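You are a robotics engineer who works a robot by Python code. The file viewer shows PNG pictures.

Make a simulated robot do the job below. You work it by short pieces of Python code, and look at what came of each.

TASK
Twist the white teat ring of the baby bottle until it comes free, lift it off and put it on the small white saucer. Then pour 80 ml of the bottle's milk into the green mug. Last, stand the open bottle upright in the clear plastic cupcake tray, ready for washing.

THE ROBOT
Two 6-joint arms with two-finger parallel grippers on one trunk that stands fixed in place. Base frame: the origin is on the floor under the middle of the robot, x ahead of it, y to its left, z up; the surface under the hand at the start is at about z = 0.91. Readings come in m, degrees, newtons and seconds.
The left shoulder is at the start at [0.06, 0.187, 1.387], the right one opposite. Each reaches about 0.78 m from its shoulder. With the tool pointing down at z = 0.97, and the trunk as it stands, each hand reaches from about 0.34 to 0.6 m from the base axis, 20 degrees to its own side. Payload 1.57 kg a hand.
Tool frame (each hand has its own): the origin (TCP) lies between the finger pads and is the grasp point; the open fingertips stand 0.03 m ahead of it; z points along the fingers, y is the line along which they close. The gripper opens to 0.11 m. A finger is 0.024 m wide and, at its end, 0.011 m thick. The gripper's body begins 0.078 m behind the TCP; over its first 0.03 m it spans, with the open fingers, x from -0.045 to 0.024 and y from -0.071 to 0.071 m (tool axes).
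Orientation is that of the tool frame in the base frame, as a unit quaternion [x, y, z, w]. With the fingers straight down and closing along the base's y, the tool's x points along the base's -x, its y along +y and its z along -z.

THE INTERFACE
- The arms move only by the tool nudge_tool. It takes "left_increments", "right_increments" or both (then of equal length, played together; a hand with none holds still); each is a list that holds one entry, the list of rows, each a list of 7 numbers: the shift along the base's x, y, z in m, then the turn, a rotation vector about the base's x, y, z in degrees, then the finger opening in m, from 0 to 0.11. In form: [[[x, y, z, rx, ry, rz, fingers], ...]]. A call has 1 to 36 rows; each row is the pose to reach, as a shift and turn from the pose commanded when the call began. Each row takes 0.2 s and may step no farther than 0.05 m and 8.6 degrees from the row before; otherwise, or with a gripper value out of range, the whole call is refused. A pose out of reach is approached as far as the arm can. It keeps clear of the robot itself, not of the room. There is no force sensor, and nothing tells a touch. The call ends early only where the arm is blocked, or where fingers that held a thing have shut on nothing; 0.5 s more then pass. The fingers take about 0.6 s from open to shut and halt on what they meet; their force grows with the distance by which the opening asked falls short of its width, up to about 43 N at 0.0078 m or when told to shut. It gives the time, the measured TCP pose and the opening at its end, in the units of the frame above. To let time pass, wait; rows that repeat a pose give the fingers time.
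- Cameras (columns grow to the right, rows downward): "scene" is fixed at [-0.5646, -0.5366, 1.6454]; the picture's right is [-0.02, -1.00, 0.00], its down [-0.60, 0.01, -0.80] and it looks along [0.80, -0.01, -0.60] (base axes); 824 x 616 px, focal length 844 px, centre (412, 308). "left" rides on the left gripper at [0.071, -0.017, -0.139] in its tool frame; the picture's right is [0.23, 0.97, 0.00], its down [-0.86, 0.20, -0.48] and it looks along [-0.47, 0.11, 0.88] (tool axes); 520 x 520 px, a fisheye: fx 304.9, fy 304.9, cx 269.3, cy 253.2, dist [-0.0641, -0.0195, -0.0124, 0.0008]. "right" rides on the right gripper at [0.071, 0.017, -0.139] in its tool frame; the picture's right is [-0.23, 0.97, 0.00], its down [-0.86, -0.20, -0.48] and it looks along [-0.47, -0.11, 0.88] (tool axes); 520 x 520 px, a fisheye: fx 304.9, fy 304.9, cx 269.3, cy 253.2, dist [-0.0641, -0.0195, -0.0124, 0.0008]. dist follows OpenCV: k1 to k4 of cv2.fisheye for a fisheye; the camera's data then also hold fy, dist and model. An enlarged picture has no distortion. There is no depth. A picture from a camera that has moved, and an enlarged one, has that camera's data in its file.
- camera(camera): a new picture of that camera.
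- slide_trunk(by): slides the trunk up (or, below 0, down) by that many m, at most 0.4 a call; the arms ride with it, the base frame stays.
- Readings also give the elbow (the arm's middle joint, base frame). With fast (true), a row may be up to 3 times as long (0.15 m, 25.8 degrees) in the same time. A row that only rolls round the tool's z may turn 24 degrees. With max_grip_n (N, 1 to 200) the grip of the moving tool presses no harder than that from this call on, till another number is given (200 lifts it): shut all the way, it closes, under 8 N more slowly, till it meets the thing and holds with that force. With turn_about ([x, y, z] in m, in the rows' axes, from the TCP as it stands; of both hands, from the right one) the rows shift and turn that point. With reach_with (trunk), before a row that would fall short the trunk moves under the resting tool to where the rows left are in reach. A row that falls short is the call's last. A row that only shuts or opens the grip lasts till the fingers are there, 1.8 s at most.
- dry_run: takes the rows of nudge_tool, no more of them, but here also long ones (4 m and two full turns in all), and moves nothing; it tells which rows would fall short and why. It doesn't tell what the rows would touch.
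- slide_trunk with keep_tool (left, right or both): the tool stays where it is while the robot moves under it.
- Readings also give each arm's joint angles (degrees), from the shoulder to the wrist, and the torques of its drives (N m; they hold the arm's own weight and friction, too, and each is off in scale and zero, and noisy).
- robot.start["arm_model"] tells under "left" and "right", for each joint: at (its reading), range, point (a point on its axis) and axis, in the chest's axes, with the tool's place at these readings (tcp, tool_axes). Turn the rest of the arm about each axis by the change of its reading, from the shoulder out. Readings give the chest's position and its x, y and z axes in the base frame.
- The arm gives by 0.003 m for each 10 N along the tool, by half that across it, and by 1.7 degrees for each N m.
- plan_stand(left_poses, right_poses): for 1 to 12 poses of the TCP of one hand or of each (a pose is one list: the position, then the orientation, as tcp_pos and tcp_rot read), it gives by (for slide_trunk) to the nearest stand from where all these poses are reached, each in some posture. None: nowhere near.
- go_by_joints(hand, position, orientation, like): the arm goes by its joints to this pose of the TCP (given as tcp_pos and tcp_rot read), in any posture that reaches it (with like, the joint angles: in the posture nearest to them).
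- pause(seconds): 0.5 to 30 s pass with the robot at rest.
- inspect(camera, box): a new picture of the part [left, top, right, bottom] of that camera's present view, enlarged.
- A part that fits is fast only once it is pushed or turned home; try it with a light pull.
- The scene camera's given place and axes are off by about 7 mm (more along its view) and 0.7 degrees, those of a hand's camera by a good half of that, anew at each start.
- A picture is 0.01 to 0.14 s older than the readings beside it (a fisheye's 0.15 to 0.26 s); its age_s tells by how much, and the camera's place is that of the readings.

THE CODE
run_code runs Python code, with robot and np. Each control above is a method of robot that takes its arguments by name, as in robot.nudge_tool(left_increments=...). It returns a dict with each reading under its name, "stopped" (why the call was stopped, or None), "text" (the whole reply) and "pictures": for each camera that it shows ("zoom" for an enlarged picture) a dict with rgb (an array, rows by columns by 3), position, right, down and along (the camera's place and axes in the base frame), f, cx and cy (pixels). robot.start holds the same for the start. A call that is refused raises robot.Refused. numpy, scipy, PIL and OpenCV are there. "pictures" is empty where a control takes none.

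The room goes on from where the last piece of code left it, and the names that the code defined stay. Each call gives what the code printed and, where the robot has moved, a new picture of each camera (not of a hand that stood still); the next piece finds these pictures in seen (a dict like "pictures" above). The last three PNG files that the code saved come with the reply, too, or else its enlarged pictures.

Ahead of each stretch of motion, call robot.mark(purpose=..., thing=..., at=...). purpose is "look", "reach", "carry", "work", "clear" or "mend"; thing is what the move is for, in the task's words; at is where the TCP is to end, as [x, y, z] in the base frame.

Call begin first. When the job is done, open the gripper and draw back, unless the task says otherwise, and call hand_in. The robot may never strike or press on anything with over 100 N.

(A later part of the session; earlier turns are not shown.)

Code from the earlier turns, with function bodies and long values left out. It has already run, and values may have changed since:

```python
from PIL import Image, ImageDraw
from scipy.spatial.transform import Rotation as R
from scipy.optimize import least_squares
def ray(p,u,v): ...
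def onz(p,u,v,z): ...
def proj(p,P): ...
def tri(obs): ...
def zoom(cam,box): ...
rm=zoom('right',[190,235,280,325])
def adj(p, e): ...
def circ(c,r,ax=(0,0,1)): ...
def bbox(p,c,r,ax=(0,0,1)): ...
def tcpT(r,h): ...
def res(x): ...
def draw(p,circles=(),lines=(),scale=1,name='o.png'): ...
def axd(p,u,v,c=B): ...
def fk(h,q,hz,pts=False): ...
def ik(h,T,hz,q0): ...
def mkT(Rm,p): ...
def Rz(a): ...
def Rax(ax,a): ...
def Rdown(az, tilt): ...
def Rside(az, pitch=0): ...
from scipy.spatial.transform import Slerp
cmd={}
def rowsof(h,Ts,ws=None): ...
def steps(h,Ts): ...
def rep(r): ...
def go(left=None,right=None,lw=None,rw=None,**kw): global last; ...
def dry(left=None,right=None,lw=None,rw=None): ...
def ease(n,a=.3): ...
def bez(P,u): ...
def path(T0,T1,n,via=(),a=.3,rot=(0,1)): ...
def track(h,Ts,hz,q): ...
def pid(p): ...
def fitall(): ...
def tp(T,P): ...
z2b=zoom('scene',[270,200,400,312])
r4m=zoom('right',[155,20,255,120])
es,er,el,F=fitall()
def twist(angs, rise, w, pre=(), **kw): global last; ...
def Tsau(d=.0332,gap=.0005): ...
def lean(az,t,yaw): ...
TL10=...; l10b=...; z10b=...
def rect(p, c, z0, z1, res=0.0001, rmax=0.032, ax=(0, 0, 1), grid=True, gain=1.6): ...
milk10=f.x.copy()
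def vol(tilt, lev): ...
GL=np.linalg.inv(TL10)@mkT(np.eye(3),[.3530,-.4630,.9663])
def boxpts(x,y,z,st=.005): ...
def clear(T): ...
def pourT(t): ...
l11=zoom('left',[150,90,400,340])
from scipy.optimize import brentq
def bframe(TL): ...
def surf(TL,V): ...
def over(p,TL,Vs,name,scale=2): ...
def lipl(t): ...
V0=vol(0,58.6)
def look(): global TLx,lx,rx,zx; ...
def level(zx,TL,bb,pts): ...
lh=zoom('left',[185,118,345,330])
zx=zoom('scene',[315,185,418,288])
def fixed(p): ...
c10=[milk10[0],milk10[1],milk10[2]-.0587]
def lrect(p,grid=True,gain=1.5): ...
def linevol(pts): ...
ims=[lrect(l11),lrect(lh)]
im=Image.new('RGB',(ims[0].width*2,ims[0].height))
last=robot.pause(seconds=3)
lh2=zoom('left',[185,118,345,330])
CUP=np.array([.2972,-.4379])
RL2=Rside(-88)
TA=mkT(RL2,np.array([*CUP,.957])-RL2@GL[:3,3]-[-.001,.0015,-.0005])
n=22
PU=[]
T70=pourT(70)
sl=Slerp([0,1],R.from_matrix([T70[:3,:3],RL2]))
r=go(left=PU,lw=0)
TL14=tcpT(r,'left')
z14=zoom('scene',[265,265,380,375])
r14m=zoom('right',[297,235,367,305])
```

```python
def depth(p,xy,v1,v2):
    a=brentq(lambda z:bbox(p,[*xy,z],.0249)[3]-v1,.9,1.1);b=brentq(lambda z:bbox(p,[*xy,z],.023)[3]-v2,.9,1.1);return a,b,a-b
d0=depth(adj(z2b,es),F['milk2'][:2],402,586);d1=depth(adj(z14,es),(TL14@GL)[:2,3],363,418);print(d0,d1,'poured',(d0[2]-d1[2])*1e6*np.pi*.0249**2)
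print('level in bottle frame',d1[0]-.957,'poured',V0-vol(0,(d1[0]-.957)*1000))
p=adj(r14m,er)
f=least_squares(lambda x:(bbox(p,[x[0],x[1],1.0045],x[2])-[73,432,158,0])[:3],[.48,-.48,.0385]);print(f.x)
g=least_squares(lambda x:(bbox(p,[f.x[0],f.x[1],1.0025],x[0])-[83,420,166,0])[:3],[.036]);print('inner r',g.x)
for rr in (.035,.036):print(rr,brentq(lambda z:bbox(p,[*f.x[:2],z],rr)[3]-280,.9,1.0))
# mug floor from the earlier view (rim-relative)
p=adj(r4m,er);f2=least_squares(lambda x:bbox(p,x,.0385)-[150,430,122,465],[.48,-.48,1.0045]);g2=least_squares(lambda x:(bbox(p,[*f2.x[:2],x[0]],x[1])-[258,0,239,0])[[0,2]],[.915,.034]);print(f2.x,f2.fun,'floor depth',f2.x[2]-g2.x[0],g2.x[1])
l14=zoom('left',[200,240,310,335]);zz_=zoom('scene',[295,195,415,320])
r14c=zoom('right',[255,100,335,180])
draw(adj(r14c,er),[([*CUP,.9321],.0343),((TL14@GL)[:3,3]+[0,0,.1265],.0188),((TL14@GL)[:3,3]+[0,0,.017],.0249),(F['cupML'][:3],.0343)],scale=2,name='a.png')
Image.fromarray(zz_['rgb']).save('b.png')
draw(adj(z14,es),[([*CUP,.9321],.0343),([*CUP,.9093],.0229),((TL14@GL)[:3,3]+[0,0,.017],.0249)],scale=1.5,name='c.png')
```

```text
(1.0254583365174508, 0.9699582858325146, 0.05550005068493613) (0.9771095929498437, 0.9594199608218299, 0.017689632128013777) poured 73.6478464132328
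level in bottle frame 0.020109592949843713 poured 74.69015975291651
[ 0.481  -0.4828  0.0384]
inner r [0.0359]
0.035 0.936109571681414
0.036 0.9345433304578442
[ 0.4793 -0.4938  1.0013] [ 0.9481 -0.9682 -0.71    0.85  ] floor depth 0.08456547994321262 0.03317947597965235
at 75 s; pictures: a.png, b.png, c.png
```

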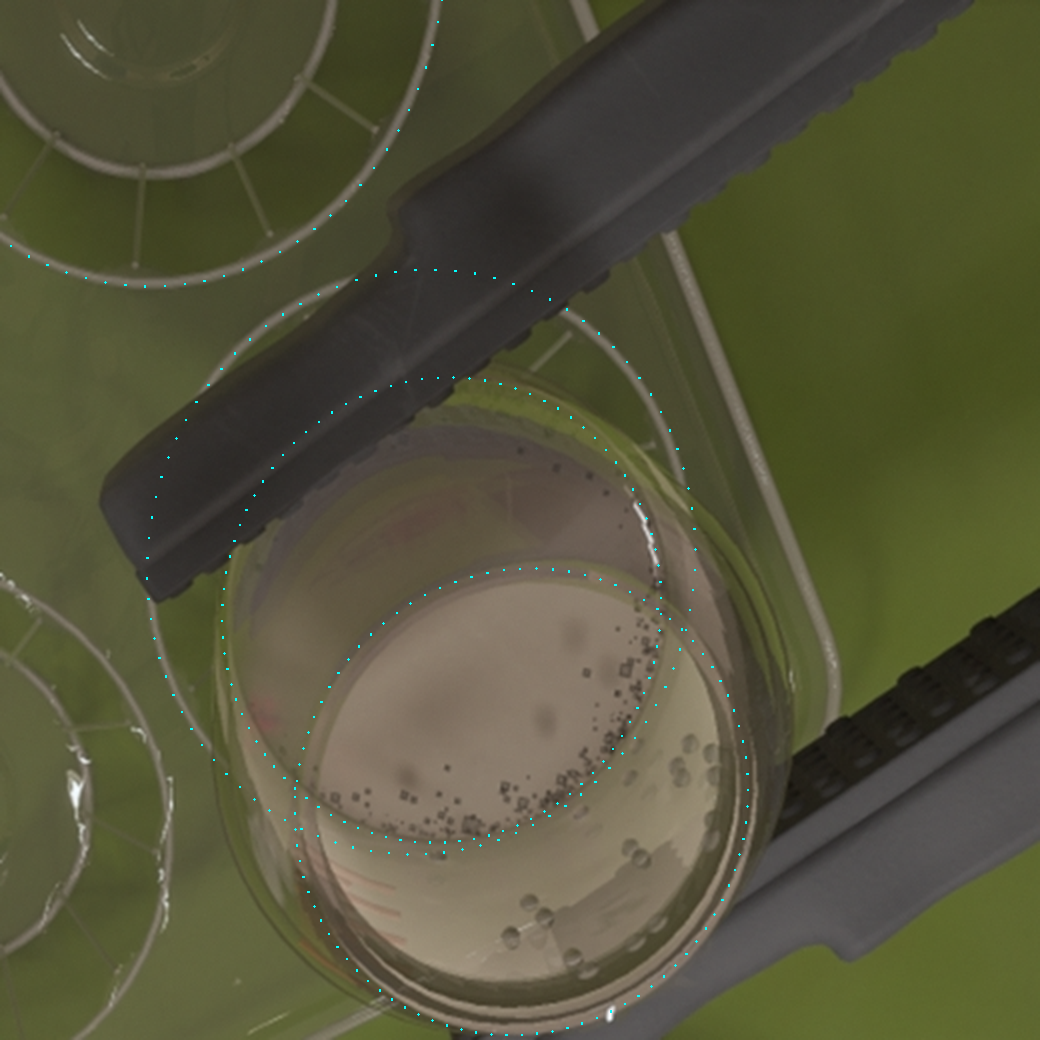

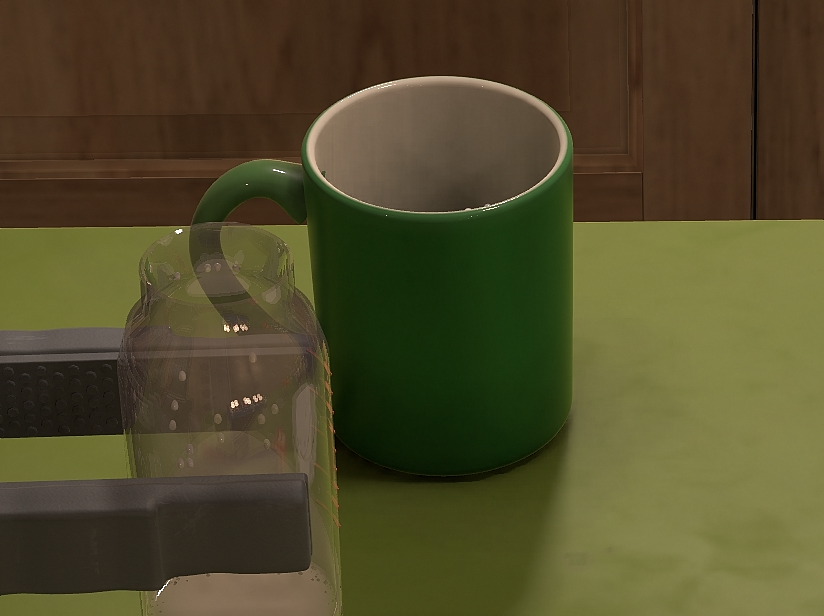

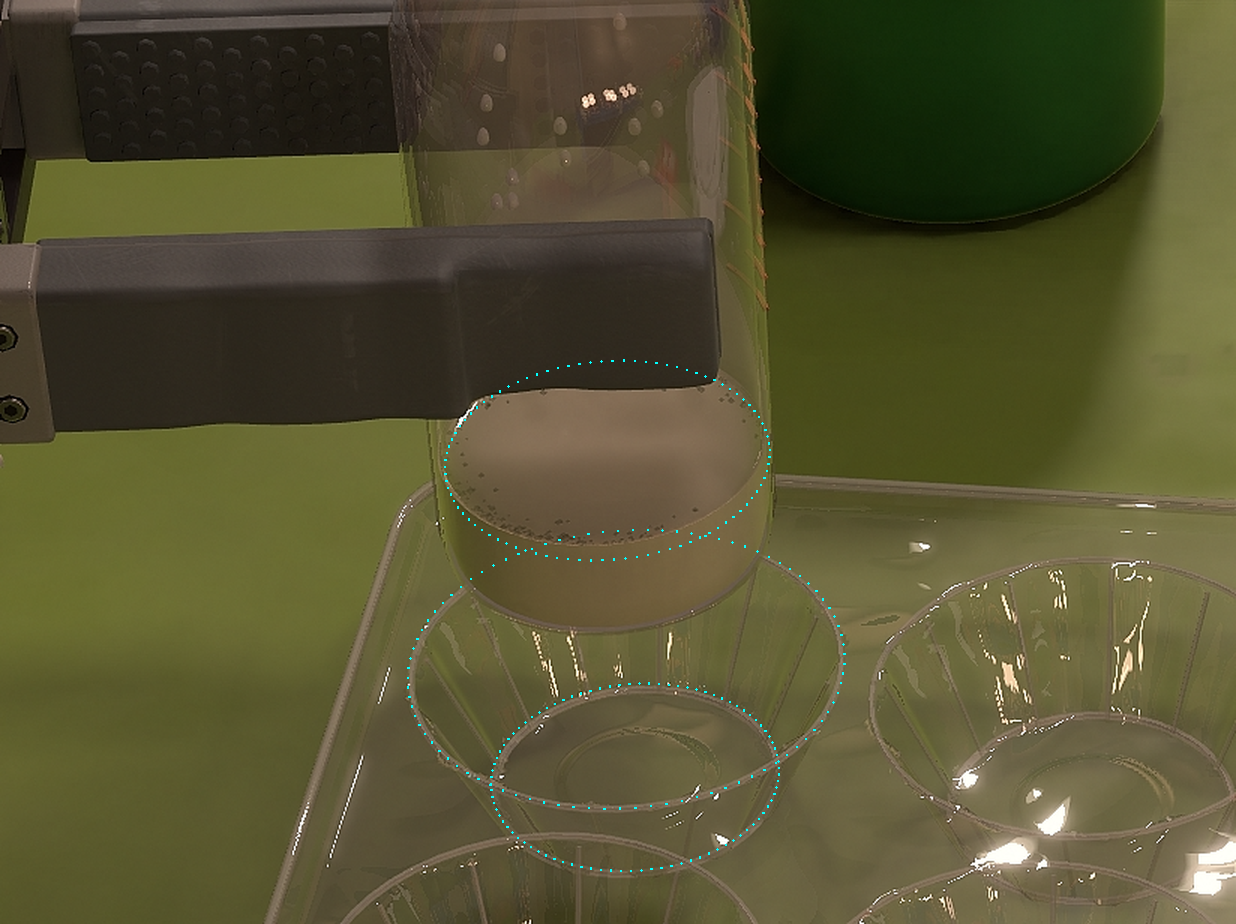

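```python
last=robot.pause(seconds=1.5);TL15=tcpT(last,'left');print((TL15@GL)[:3,3])
z15=zoom('scene',[265,265,380,375]);l15=zoom('left',[200,240,310,335]);r15=zoom('right',[297,235,367,305])
```

```text
[ 0.2966 -0.4375  0.957 ]
at 77 s; pictures: scene, left, 122_zoom.png, 123_zoom.png, 124_zoom.png
```

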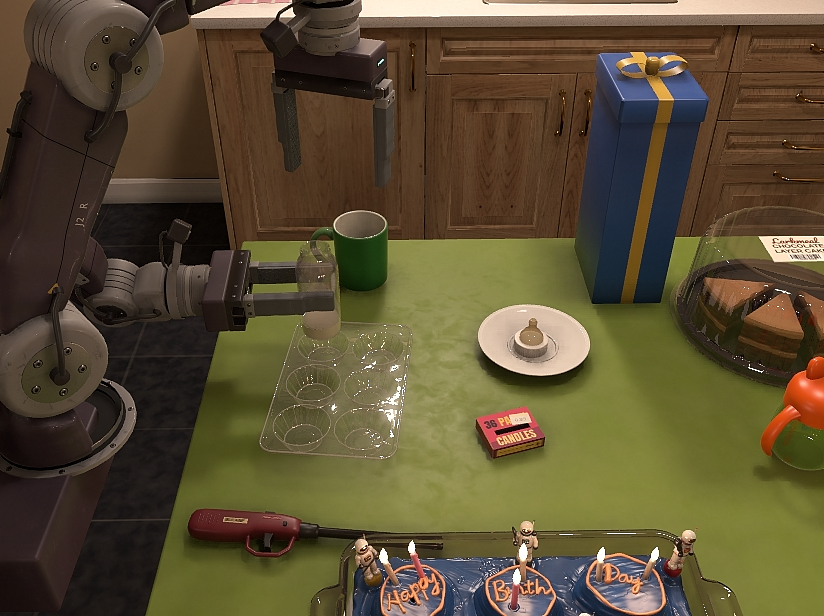

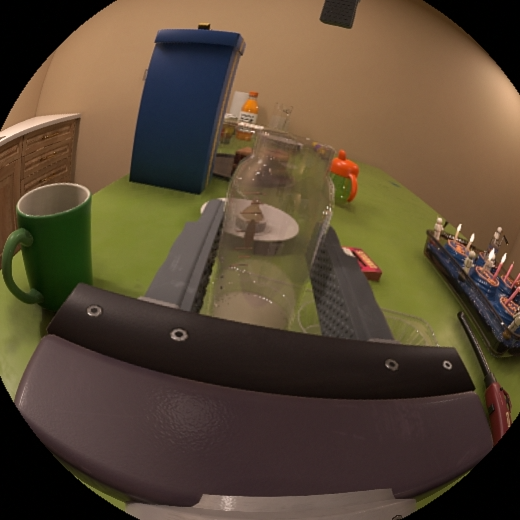

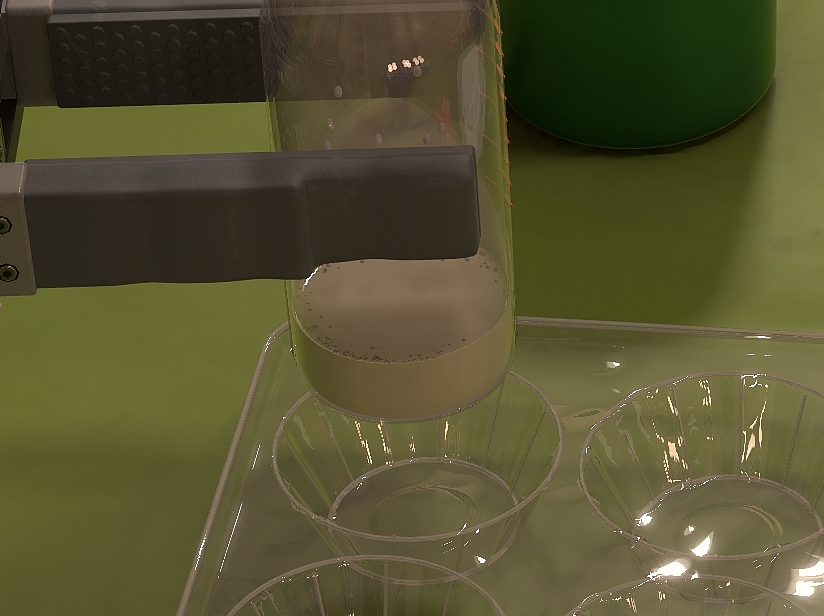

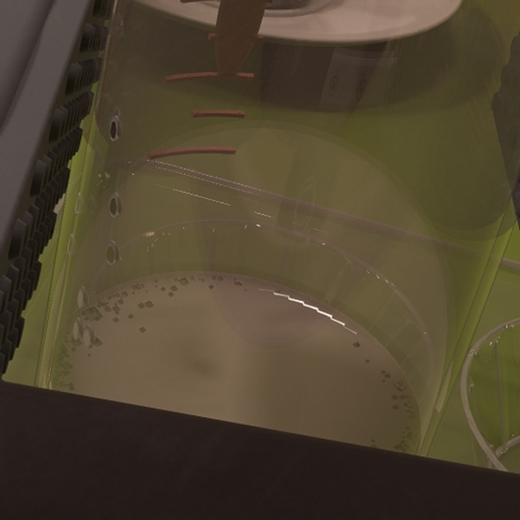

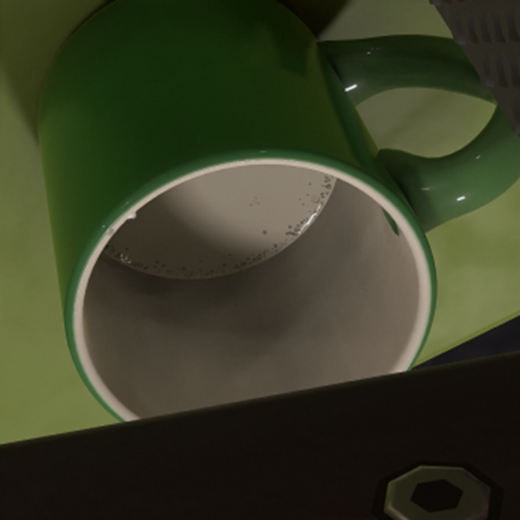

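```python
p=fixed(l15);z1=brentq(lambda z:bbox(p,[*milk10[:2],z],.025)[2]-271,.9,1.1);dh=milk10[2]-z1;print('left: drop',dh,'ml',dh*np.pi*.025**2*1e6)
a0=brentq(lambda z:bbox(adj(z10b,es),[*(TL10@GL)[:2,3],z],.0249)[2]-298,.9,1.1);b0=brentq(lambda z:bbox(adj(z10b,es),[*(TL10@GL)[:2,3],z],.023)[3]-587,.9,1.1);print(a0-b0)
print('r scene',least_squares(lambda x:(bbox(adj(z15,es),[.2966,x[0],x[1]],x[2])-[294,510,0,363])[[0,1,3]],[-.437,.977,.025]).x)
# mug: fit the milk edge
p=adj(r15,er);pts=[(104,256),(150,274),(200,279),(250,269),(300,238),(325,207),(337,178)]
for rr in (.034,.035,.0355,.036):
    f=least_squares(lambda x:[(np.linalg.norm(onz(p,*q,x[0])[:2]-[.481,-.4828])-rr)*1000 for q in pts],[.935]);print(rr,f.x,np.round(f.fun,2))
p=adj(r4m,er);pts=[(258,340),(265,295),(290,258),(340,239),(385,256),(415,287),(268,390),(295,430),(330,451)]
g=least_squares(lambda x:[(np.linalg.norm(onz(p,*q,x[0])[:2]-f2.x[:2])-x[1])*1000 for q in pts],[.915,.034]);print(f2.x[2]-g.x[0],g.x,np.round(g.fun,2))
p=adj(rm,er);
for rr in (.032,.033,.034):print(rr,brentq(lambda z:bbox(p,[.4815,-.4831,z],rr)[3]-266,.88,1.0))
```

```text
left: drop 0.038482057666681 ml 75.5593435379149
0.055551421234659615
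r scene [-0.4371  0.9771  0.0248]
0.034 [0.9376] [ 0.86 -0.25 -0.29  0.02  0.05  0.   -0.12]
0.035 [0.9358] [ 0.56 -0.26 -0.12  0.24  0.12 -0.13 -0.46]
0.0355 [0.9349] [ 0.41 -0.26 -0.03  0.34  0.16 -0.18 -0.63]
0.036 [0.934] [ 0.27 -0.26  0.06  0.44  0.2  -0.24 -0.79]
0.08761204241991172 [0.9137 0.0341] [-0.01 -0.03 -0.22 -0.25 -0.72 -0.47  0.5   0.72  0.48]
0.032 0.921131606455078
0.033 0.9196473617452741
0.034 0.91816311703547
at 77 s; pictures: none, as the robot has not moved
```

```python
def upath(t):
    if t>=70:return pourT(t)
    v=1-t/70;return mkT(sl(min(v,1)).as_matrix(),bez([T70[:3,3],T70[:3,3]+[-.025,-.003,-.002],TA[:3,3]],v))
dt=np.array([.6,2,3.6,5.2,6.4,7,7,7,7,7,6.6,6,5.2,4.3,3.4,2.7,2.1,1.7,1.4,1.1,.9,.8,.7,.5,.3]);ts=np.cumsum(dt);ts*=90.55/ts[-1];print(ts[-8:])
PT=[upath(t) for t in ts];print(np.min([clear(T) for T in PT],0),steps('left',PT))
robot.mark(purpose='work',thing="bottle's milk into the green mug",at=PT[-1][:3,3].tolist())
r=go(left=PT,lw=0)
last=robot.pause(seconds=2.2)
lh3=zoom('left',[185,118,345,330]);look()
ims=[lrect(lh2),lrect(lh3)]
im=Image.new('RGB',(ims[0].width*2,ims[0].height))
for i,a_ in enumerate(ims):im.paste(a_,(i*a_.width,0))
im.save('a.png');Image.fromarray(zx['rgb']).save('b.png')
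```

```text
[84.8469 86.2476 87.3482 88.2487 89.0492 89.7496 90.2498 90.55  ]
[ 9. 12. 43. 59.] (np.float64(0.015351536715461411), np.float64(7.078901837797856))
t 82.6 stopped None chest 1.1324
left [ 0.4106 -0.4844  1.0432] err mm [-1.5  0.9  0.3] deg [-0.04  0.18  0.07] w 0.0502 q [-55.7, 82.4, 0.0, 36.9, 141.9, 35.8, 123.2] tq [-0.79, -12.56, -0.25, -7.01, 0.3, 0.86, -0.02]
right [ 0.3046 -0.4691  1.2102] err mm [-0.4  0.9  0.2] deg [ 0.07 -0.25 -0.14] w 0.0999 q [49.0, 18.6, 0.0, 64.7, 0.1, 96.5, -28.8] tq [-0.16, -5.83, -0.09, -4.82, -0.02, 0.09, -0.06]
lip [[-0.014   0.0012  0.0189]] tilt 90.79360910299008 keeps 15.284052810346402
at 85 s; pictures: scene, left, a.png, b.png
```

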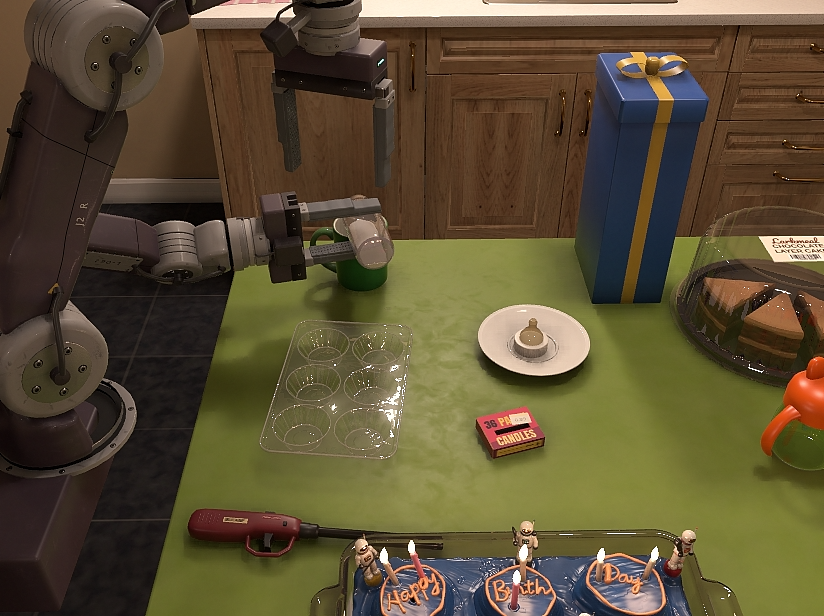

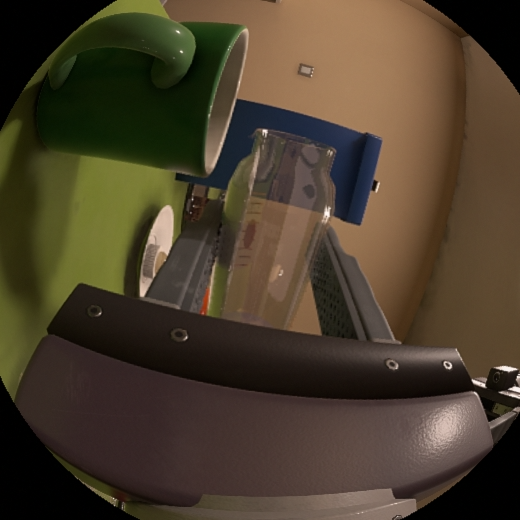

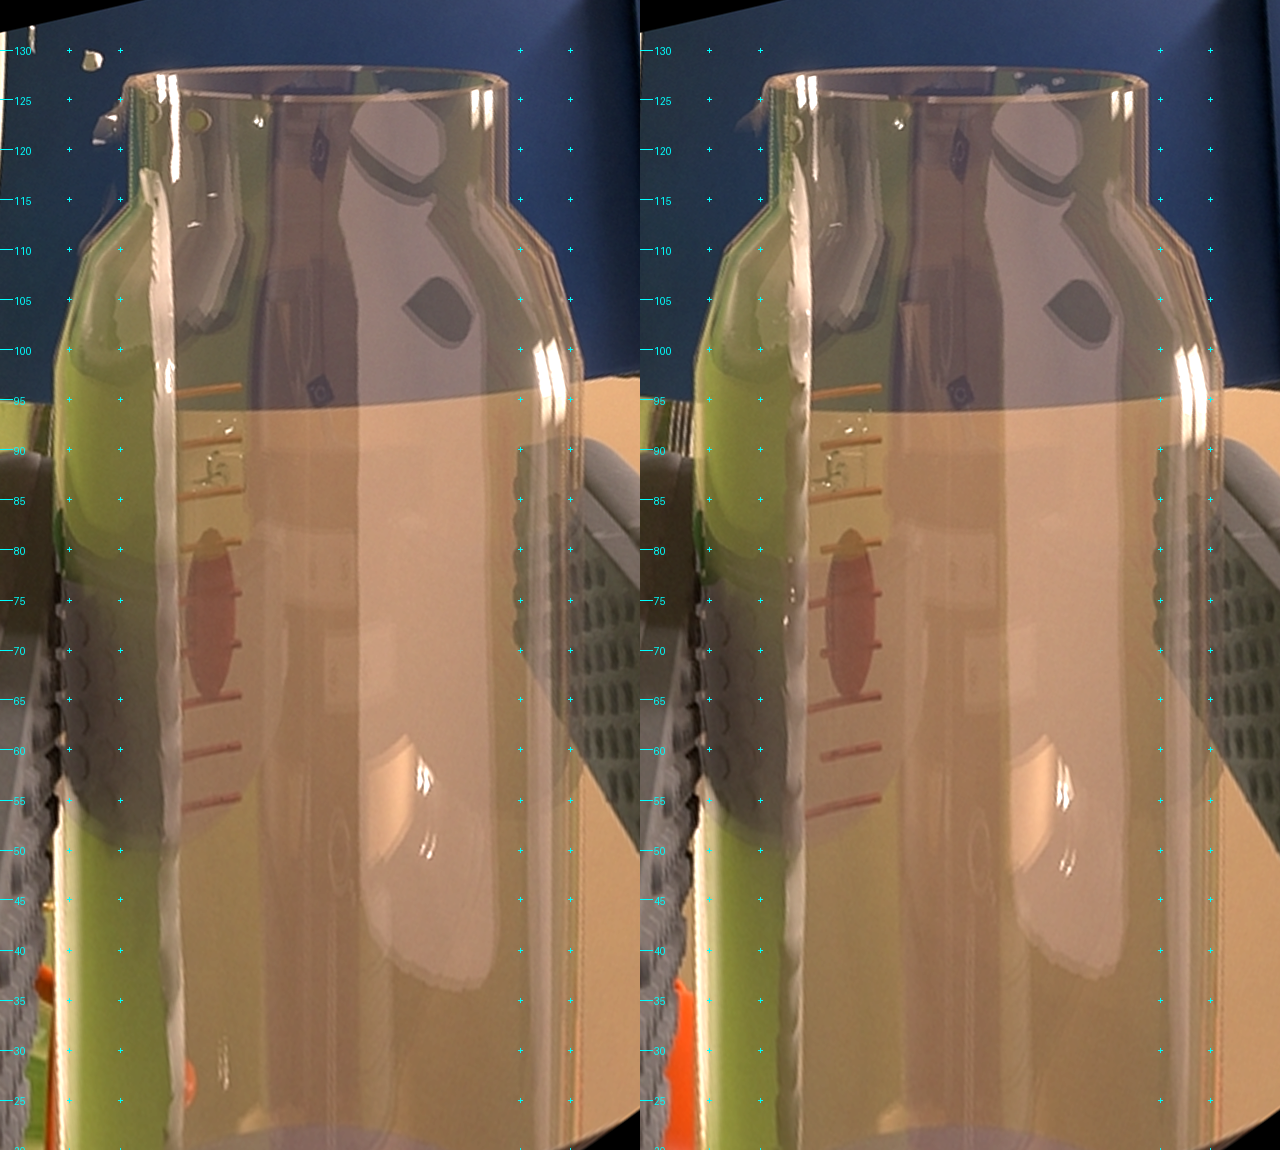

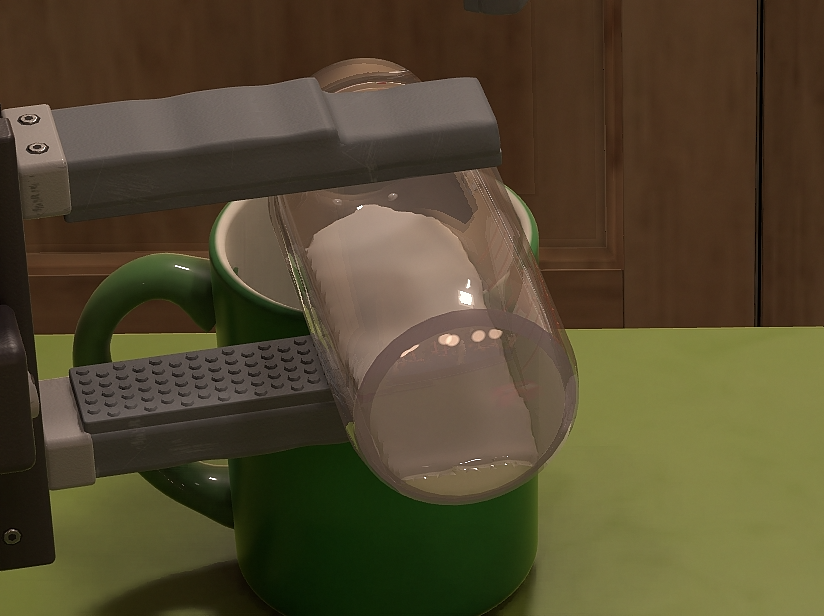

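```python
TA[:3,3]+=[.0005,-.0007,0]
PU=[upath(90.55*(1-u)) for u in ease(22,.35)]
robot.mark(purpose='carry',thing='open bottle',at=(TA[:3,3]-[0,0,.046]).tolist())
r=go(left=PU,lw=0);TL16=tcpT(r,'left');print(TL16@GL)
z16=zoom('scene',[265,265,380,375]);l16=zoom('left',[200,240,310,335]);r16=zoom('right',[297,235,367,305])
```

```text
t 90.2 stopped None chest 1.1324
left [ 0.2969 -0.4269  1.0294] err mm [-1.8  2.2  1.2] deg [-0.    0.   -0.17] w 0.0502 q [-58.3, 64.7, 0.0, 83.3, 146.2, 62.8, 17.2] tq [-0.63, -10.87, -0.16, -5.82, 0.29, 0.99, 0.01]
right [ 0.3042 -0.469   1.2103] err mm [-0.8  1.   0.3] deg [ 0.07 -0.25 -0.14] w 0.0999 q [49.0, 18.6, 0.0, 64.7, 0.1, 96.5, -28.8] tq [-0.1, -6.01, -0.09, -4.91, -0.01, 0.11, -0.09]
[[ 0.9983  0.059   0.001   0.2969]
 [-0.059   0.9983  0.001  -0.4379]
 [-0.001  -0.001   1.      0.9587]
 [ 0.      0.      0.      1.    ]]
at 90 s; pictures: scene, left, 134_zoom.png, 135_zoom.png, 136_zoom.png
```

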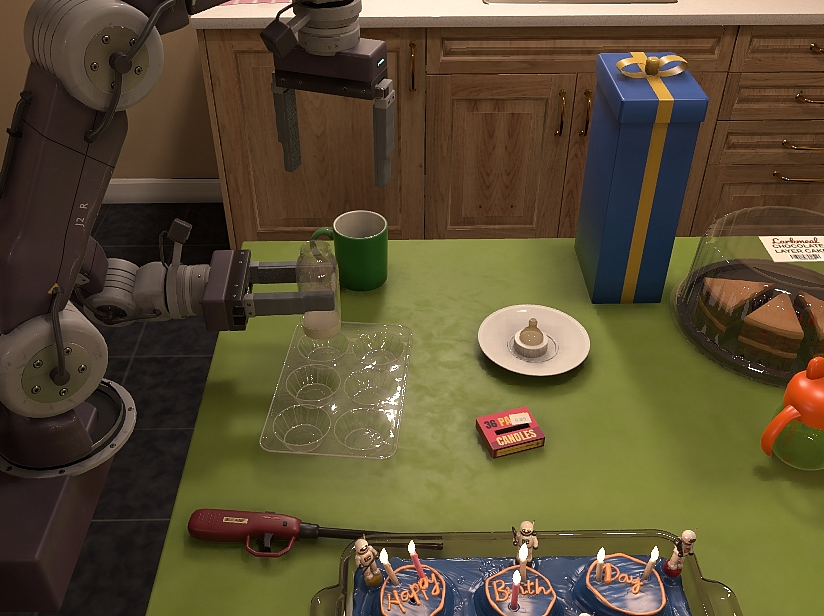

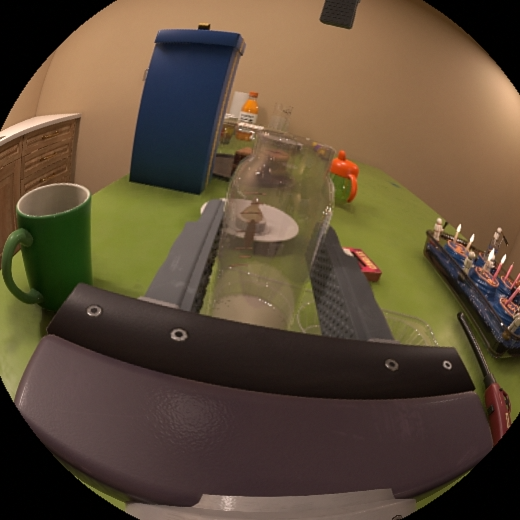

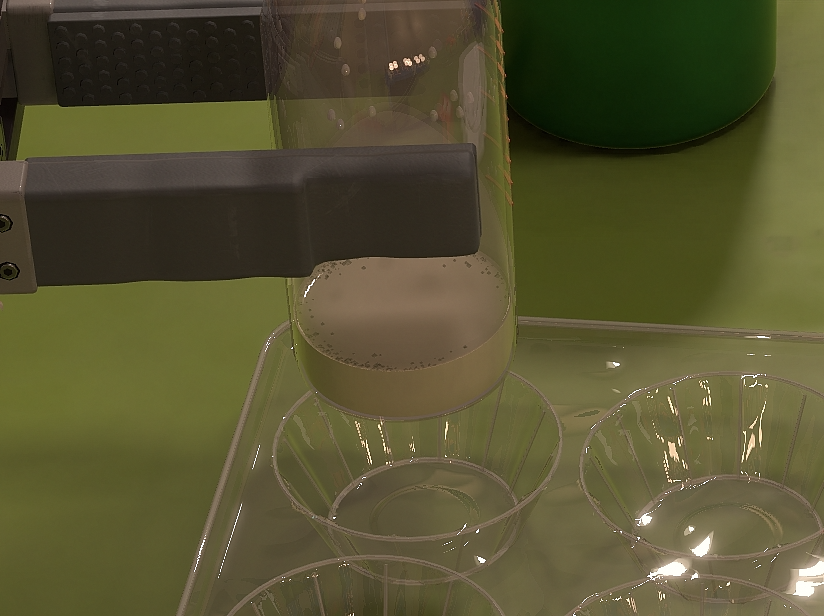

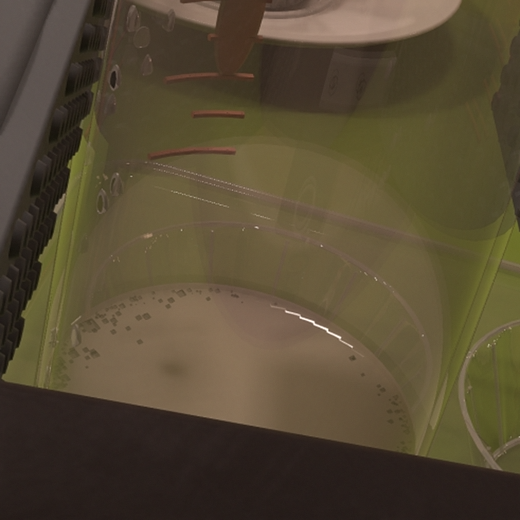

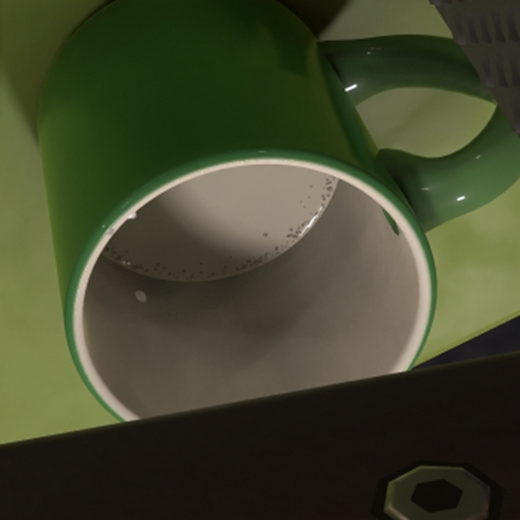

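```python
d1=depth(adj(z16,es),(TL16@GL)[:2,3],370,415);print('scene',(d0[2]-d1[2])*1e6*np.pi*.0249**2)
p=fixed(l16);z1=brentq(lambda z:bbox(p,[*milk10[:2],z],.025)[2]-283,.9,1.1);print('left',(milk10[2]-z1)*np.pi*.025**2*1e6)
Tc=cmd['left'].copy();Tc[2,3]=.916+.0707
r=go(left=path(cmd['left'],Tc,7,a=.45),lw=0);print((tcpT(r,'left')@GL)[:3,3])
z17=zoom('scene',[265,280,380,383]);z17w=zoom('scene',[110,220,430,470])
```

```text
scene 79.3390830428244
left 79.91461269851993
t 91.8 stopped None chest 1.1319
left [ 0.2984 -0.4271  0.9897] err mm [-0.3  2.   3. ] deg [-0.52  0.05  0.12] w 0.0502 q [-58.2, 72.0, 0.0, 78.2, 146.8, 65.0, 15.8] tq [-1.97, -8.42, -0.2, -3.36, -0.14, 0.21, -0.02]
right [ 0.3039 -0.4678  1.2109] err mm [-1.1  2.2  0.9] deg [ 0.07 -0.25 -0.14] w 0.0999 q [49.0, 18.6, 0.0, 64.7, 0.1, 96.4, -28.8] tq [0.13, -5.49, -0.08, -4.75, -0.01, 0.01, -0.11]
[ 0.2984 -0.4387  0.9191]
at 92 s; pictures: scene, left, 139_zoom.png, 140_zoom.png
```

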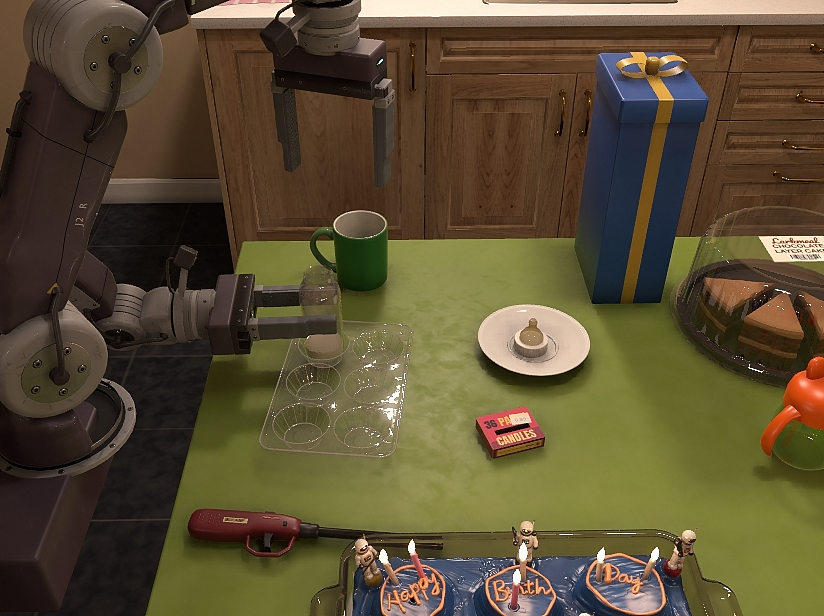

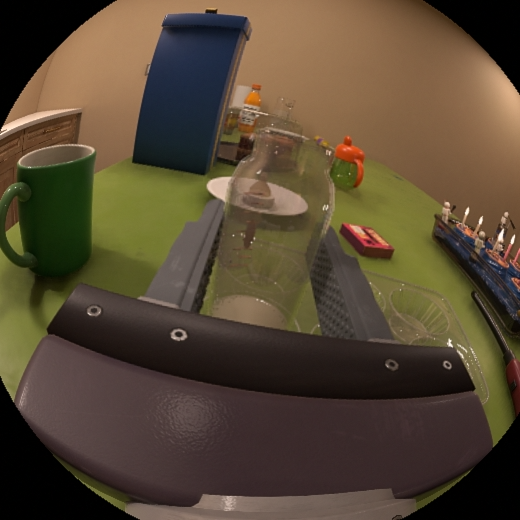

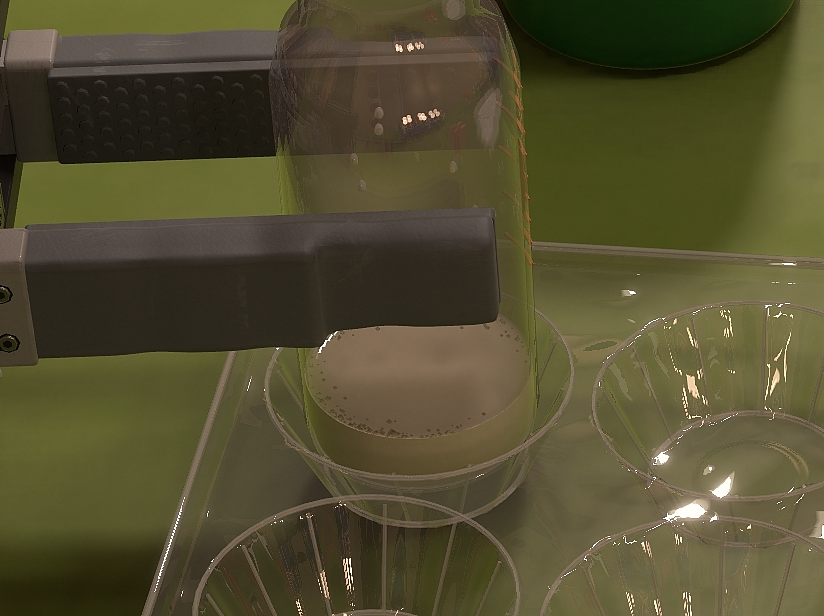

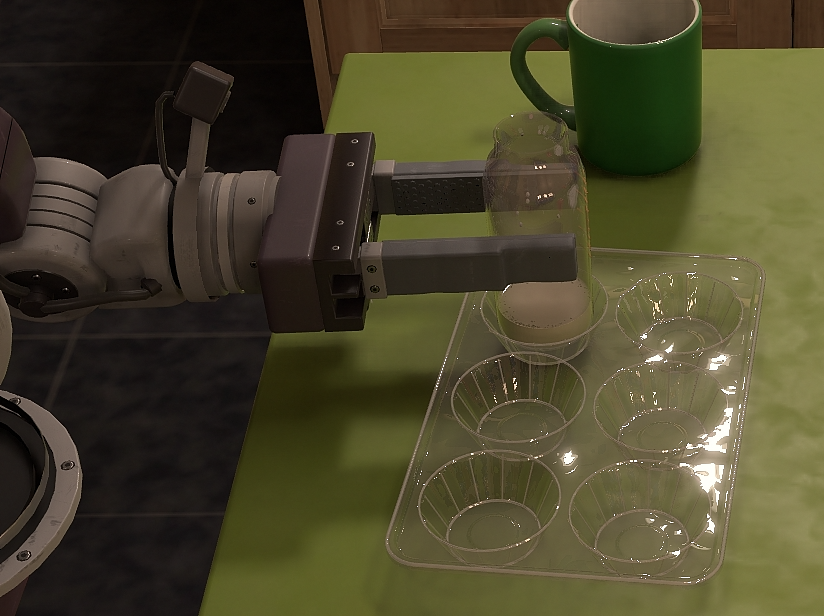

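```python
TL17=tcpT(last,'left')
z17=zoom('scene',[265,280,380,383]);r17=zoom('right',[255,100,335,180])
p=adj(z17,es)
cu=least_squares(lambda x:(bbox(p,[x[0],x[1],.9321],.0343)-[264,574,0,481])[[0,1,3]],CUP);print('cup',cu.x,cu.fun)
cu0=least_squares(lambda x:(bbox(adj(z16,es),[x[0],x[1],.9321],.0343)-[272,564,0,539])[[0,1,3]],CUP);print('cup before',cu0.x,cu0.fun)
Tb=TL17@GL
bo=least_squares(lambda x:(bbox(p,[x[0],x[1],Tb[2,3]+.0172],.0249)-[304,533,0,438])[[0,1,3]],CUP);print('bottle',bo.x,bo.fun,Tb[:3,3])
draw(adj(r17,er),[([*cu.x,.9321],.0343),(tp(Tb,[0,0,.1265])[0],.0188),(tp(Tb,[0,0,.0172])[0],.0249)],scale=2,name='a.png')
draw(p,[([*cu.x,.9321],.0343),(tp(Tb,[0,0,.0172])[0],.0249)],scale=1.5,name='b.png')
```

```text
cup [ 0.2989 -0.438 ] [-0.3275  0.3289 -0.0239]
cup before [ 0.2973 -0.438 ] [ 0.3842 -0.3859  0.028 ]
bottle [ 0.2989 -0.4382] [ 1.4906 -1.4957  0.0804] [ 0.2984 -0.4387  0.9191]
at 92 s; pictures: a.png, b.png
```

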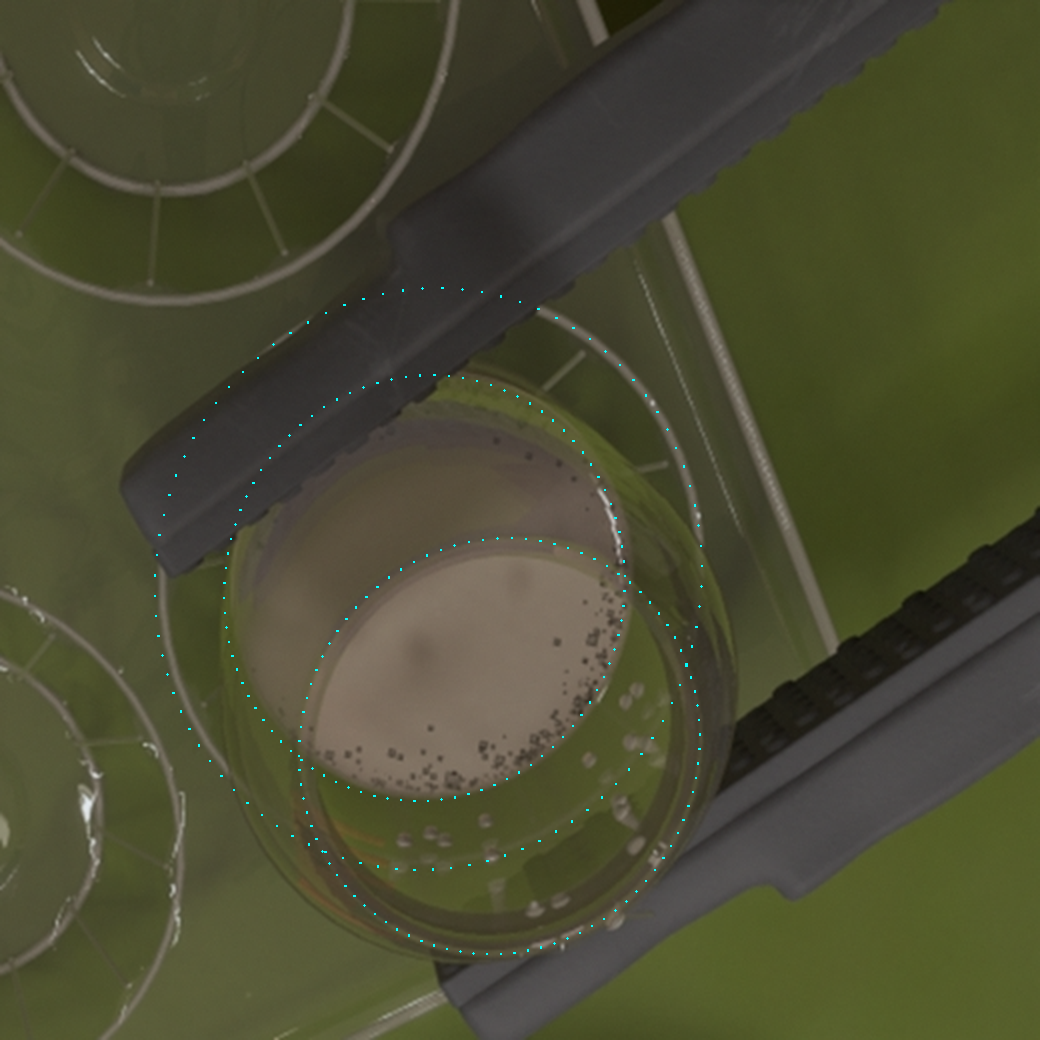

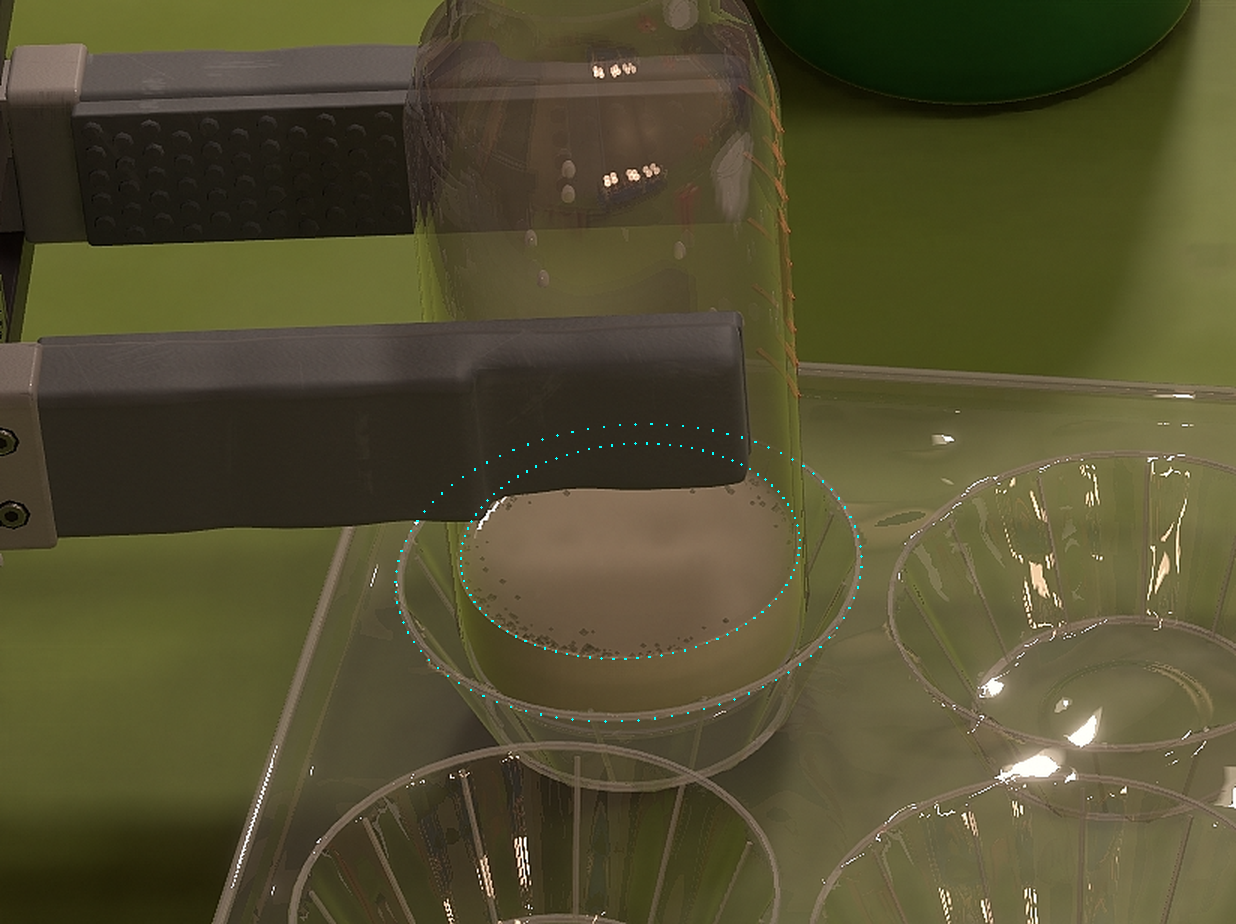

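```python
Tback=cmd['left'].copy();Tback[:3,3]+=-.15*RL2[:,2]+[.04,0,.04]
robot.mark(purpose='clear',thing='open bottle',at=Tback[:3,3].tolist())
Tc=cmd['left'].copy();Tc[:3,3]+=[.0005,0,.0012]
r=go(left=[Tc,Tc],lw=[.056,.068])
z18=zoom('scene',[255,255,390,380]);l18=zoom('left',[185,118,345,330])
```

```text
t 92.6 stopped None chest 1.1318
left [ 0.2979 -0.4274  0.9871] err mm [-1.3  1.7 -0.8] deg [0.   0.   0.06] w 0.0686 q [-58.3, 71.7, 0.0, 78.6, 146.9, 64.5, 15.7] tq [-0.64, -11.05, -0.19, -5.37, 0.26, 0.88, -0.01]
right [ 0.304  -0.4682  1.2106] err mm [-1.   1.8  0.6] deg [ 0.07 -0.25 -0.14] w 0.0999 q [49.0, 18.6, 0.0, 64.7, 0.1, 96.5, -28.8] tq [-0.16, -5.87, -0.05, -4.77, -0.02, 0.05, -0.06]
at 93 s; pictures: scene, left, 145_zoom.png, 146_zoom.png
```

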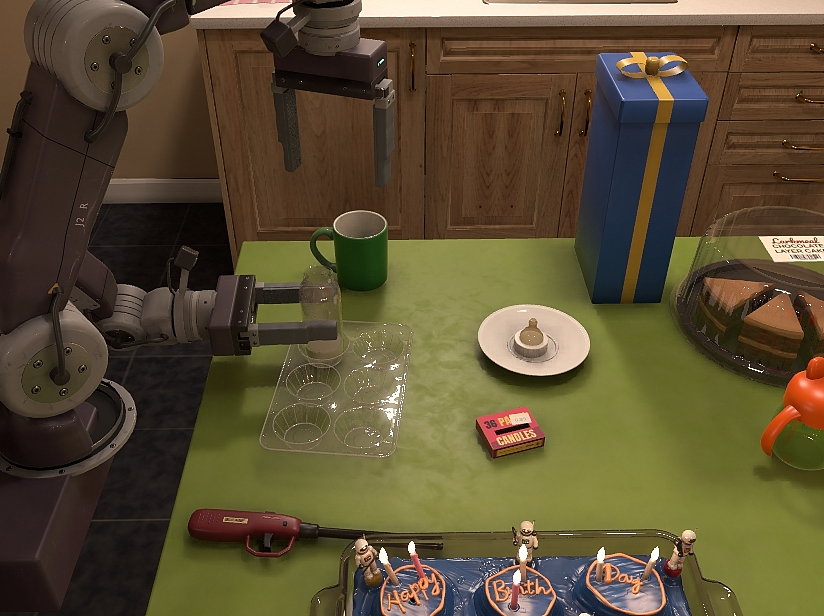

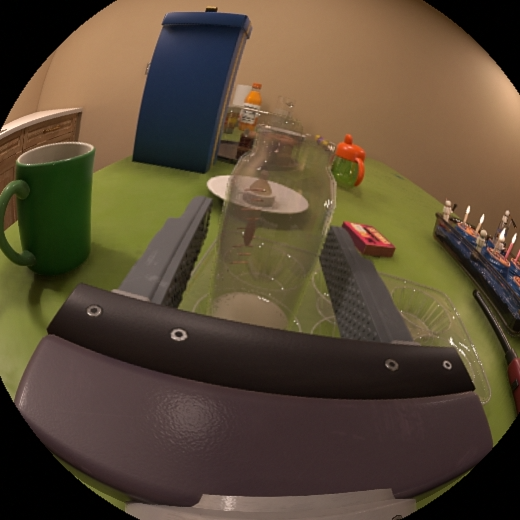

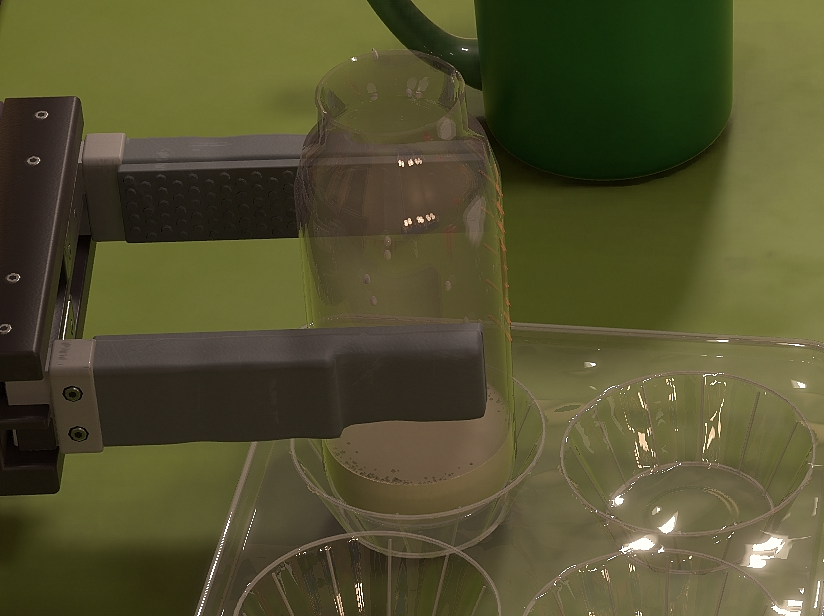

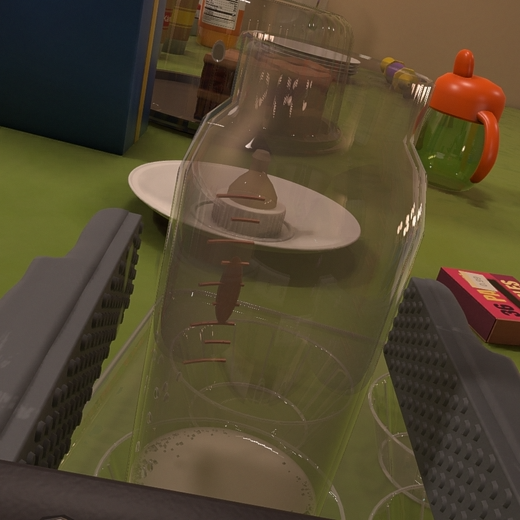

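```python
p0=cmd['left'][:3,3]
P=path(cmd['left'],Tback,10,via=[p0-.085*RL2[:,2]+[0,0,.005]],a=.4)
d=dry(left=P,lw=.1)
if d['text'].startswith('every row'):
    r=go(left=P,lw=np.minimum(.1,np.linspace(.078,.13,10)))
    last=robot.pause(seconds=2)
    za=zoom('scene',[240,195,600,465]);zb_=zoom('left',[170,130,350,300]);zc=zoom('right',[170,90,390,305])
```

```text
every row is in reach
t 94.9 stopped None chest 1.1318
left [ 0.3326 -0.2779  1.026 ] err mm [-0.8  1.3 -0.7] deg [-0.12  0.34 -0.17] w 0.1003 q [-39.9, 56.2, 0.0, 111.1, 131.0, 81.7, 9.8] tq [-0.52, -9.33, -0.26, -4.09, 0.15, 0.96, 0.0]
right [ 0.3034 -0.4677  1.2113] err mm [-1.6  2.3  1.3] deg [ 0.07 -0.25 -0.14] w 0.0999 q [49.0, 18.7, 0.0, 64.6, 0.1, 96.5, -28.9] tq [-0.18, -5.99, -0.03, -4.7, -0.04, 0.07, -0.06]
at 97 s; pictures: scene, left, 151_zoom.png, 152_zoom.png, 153_zoom.png
```

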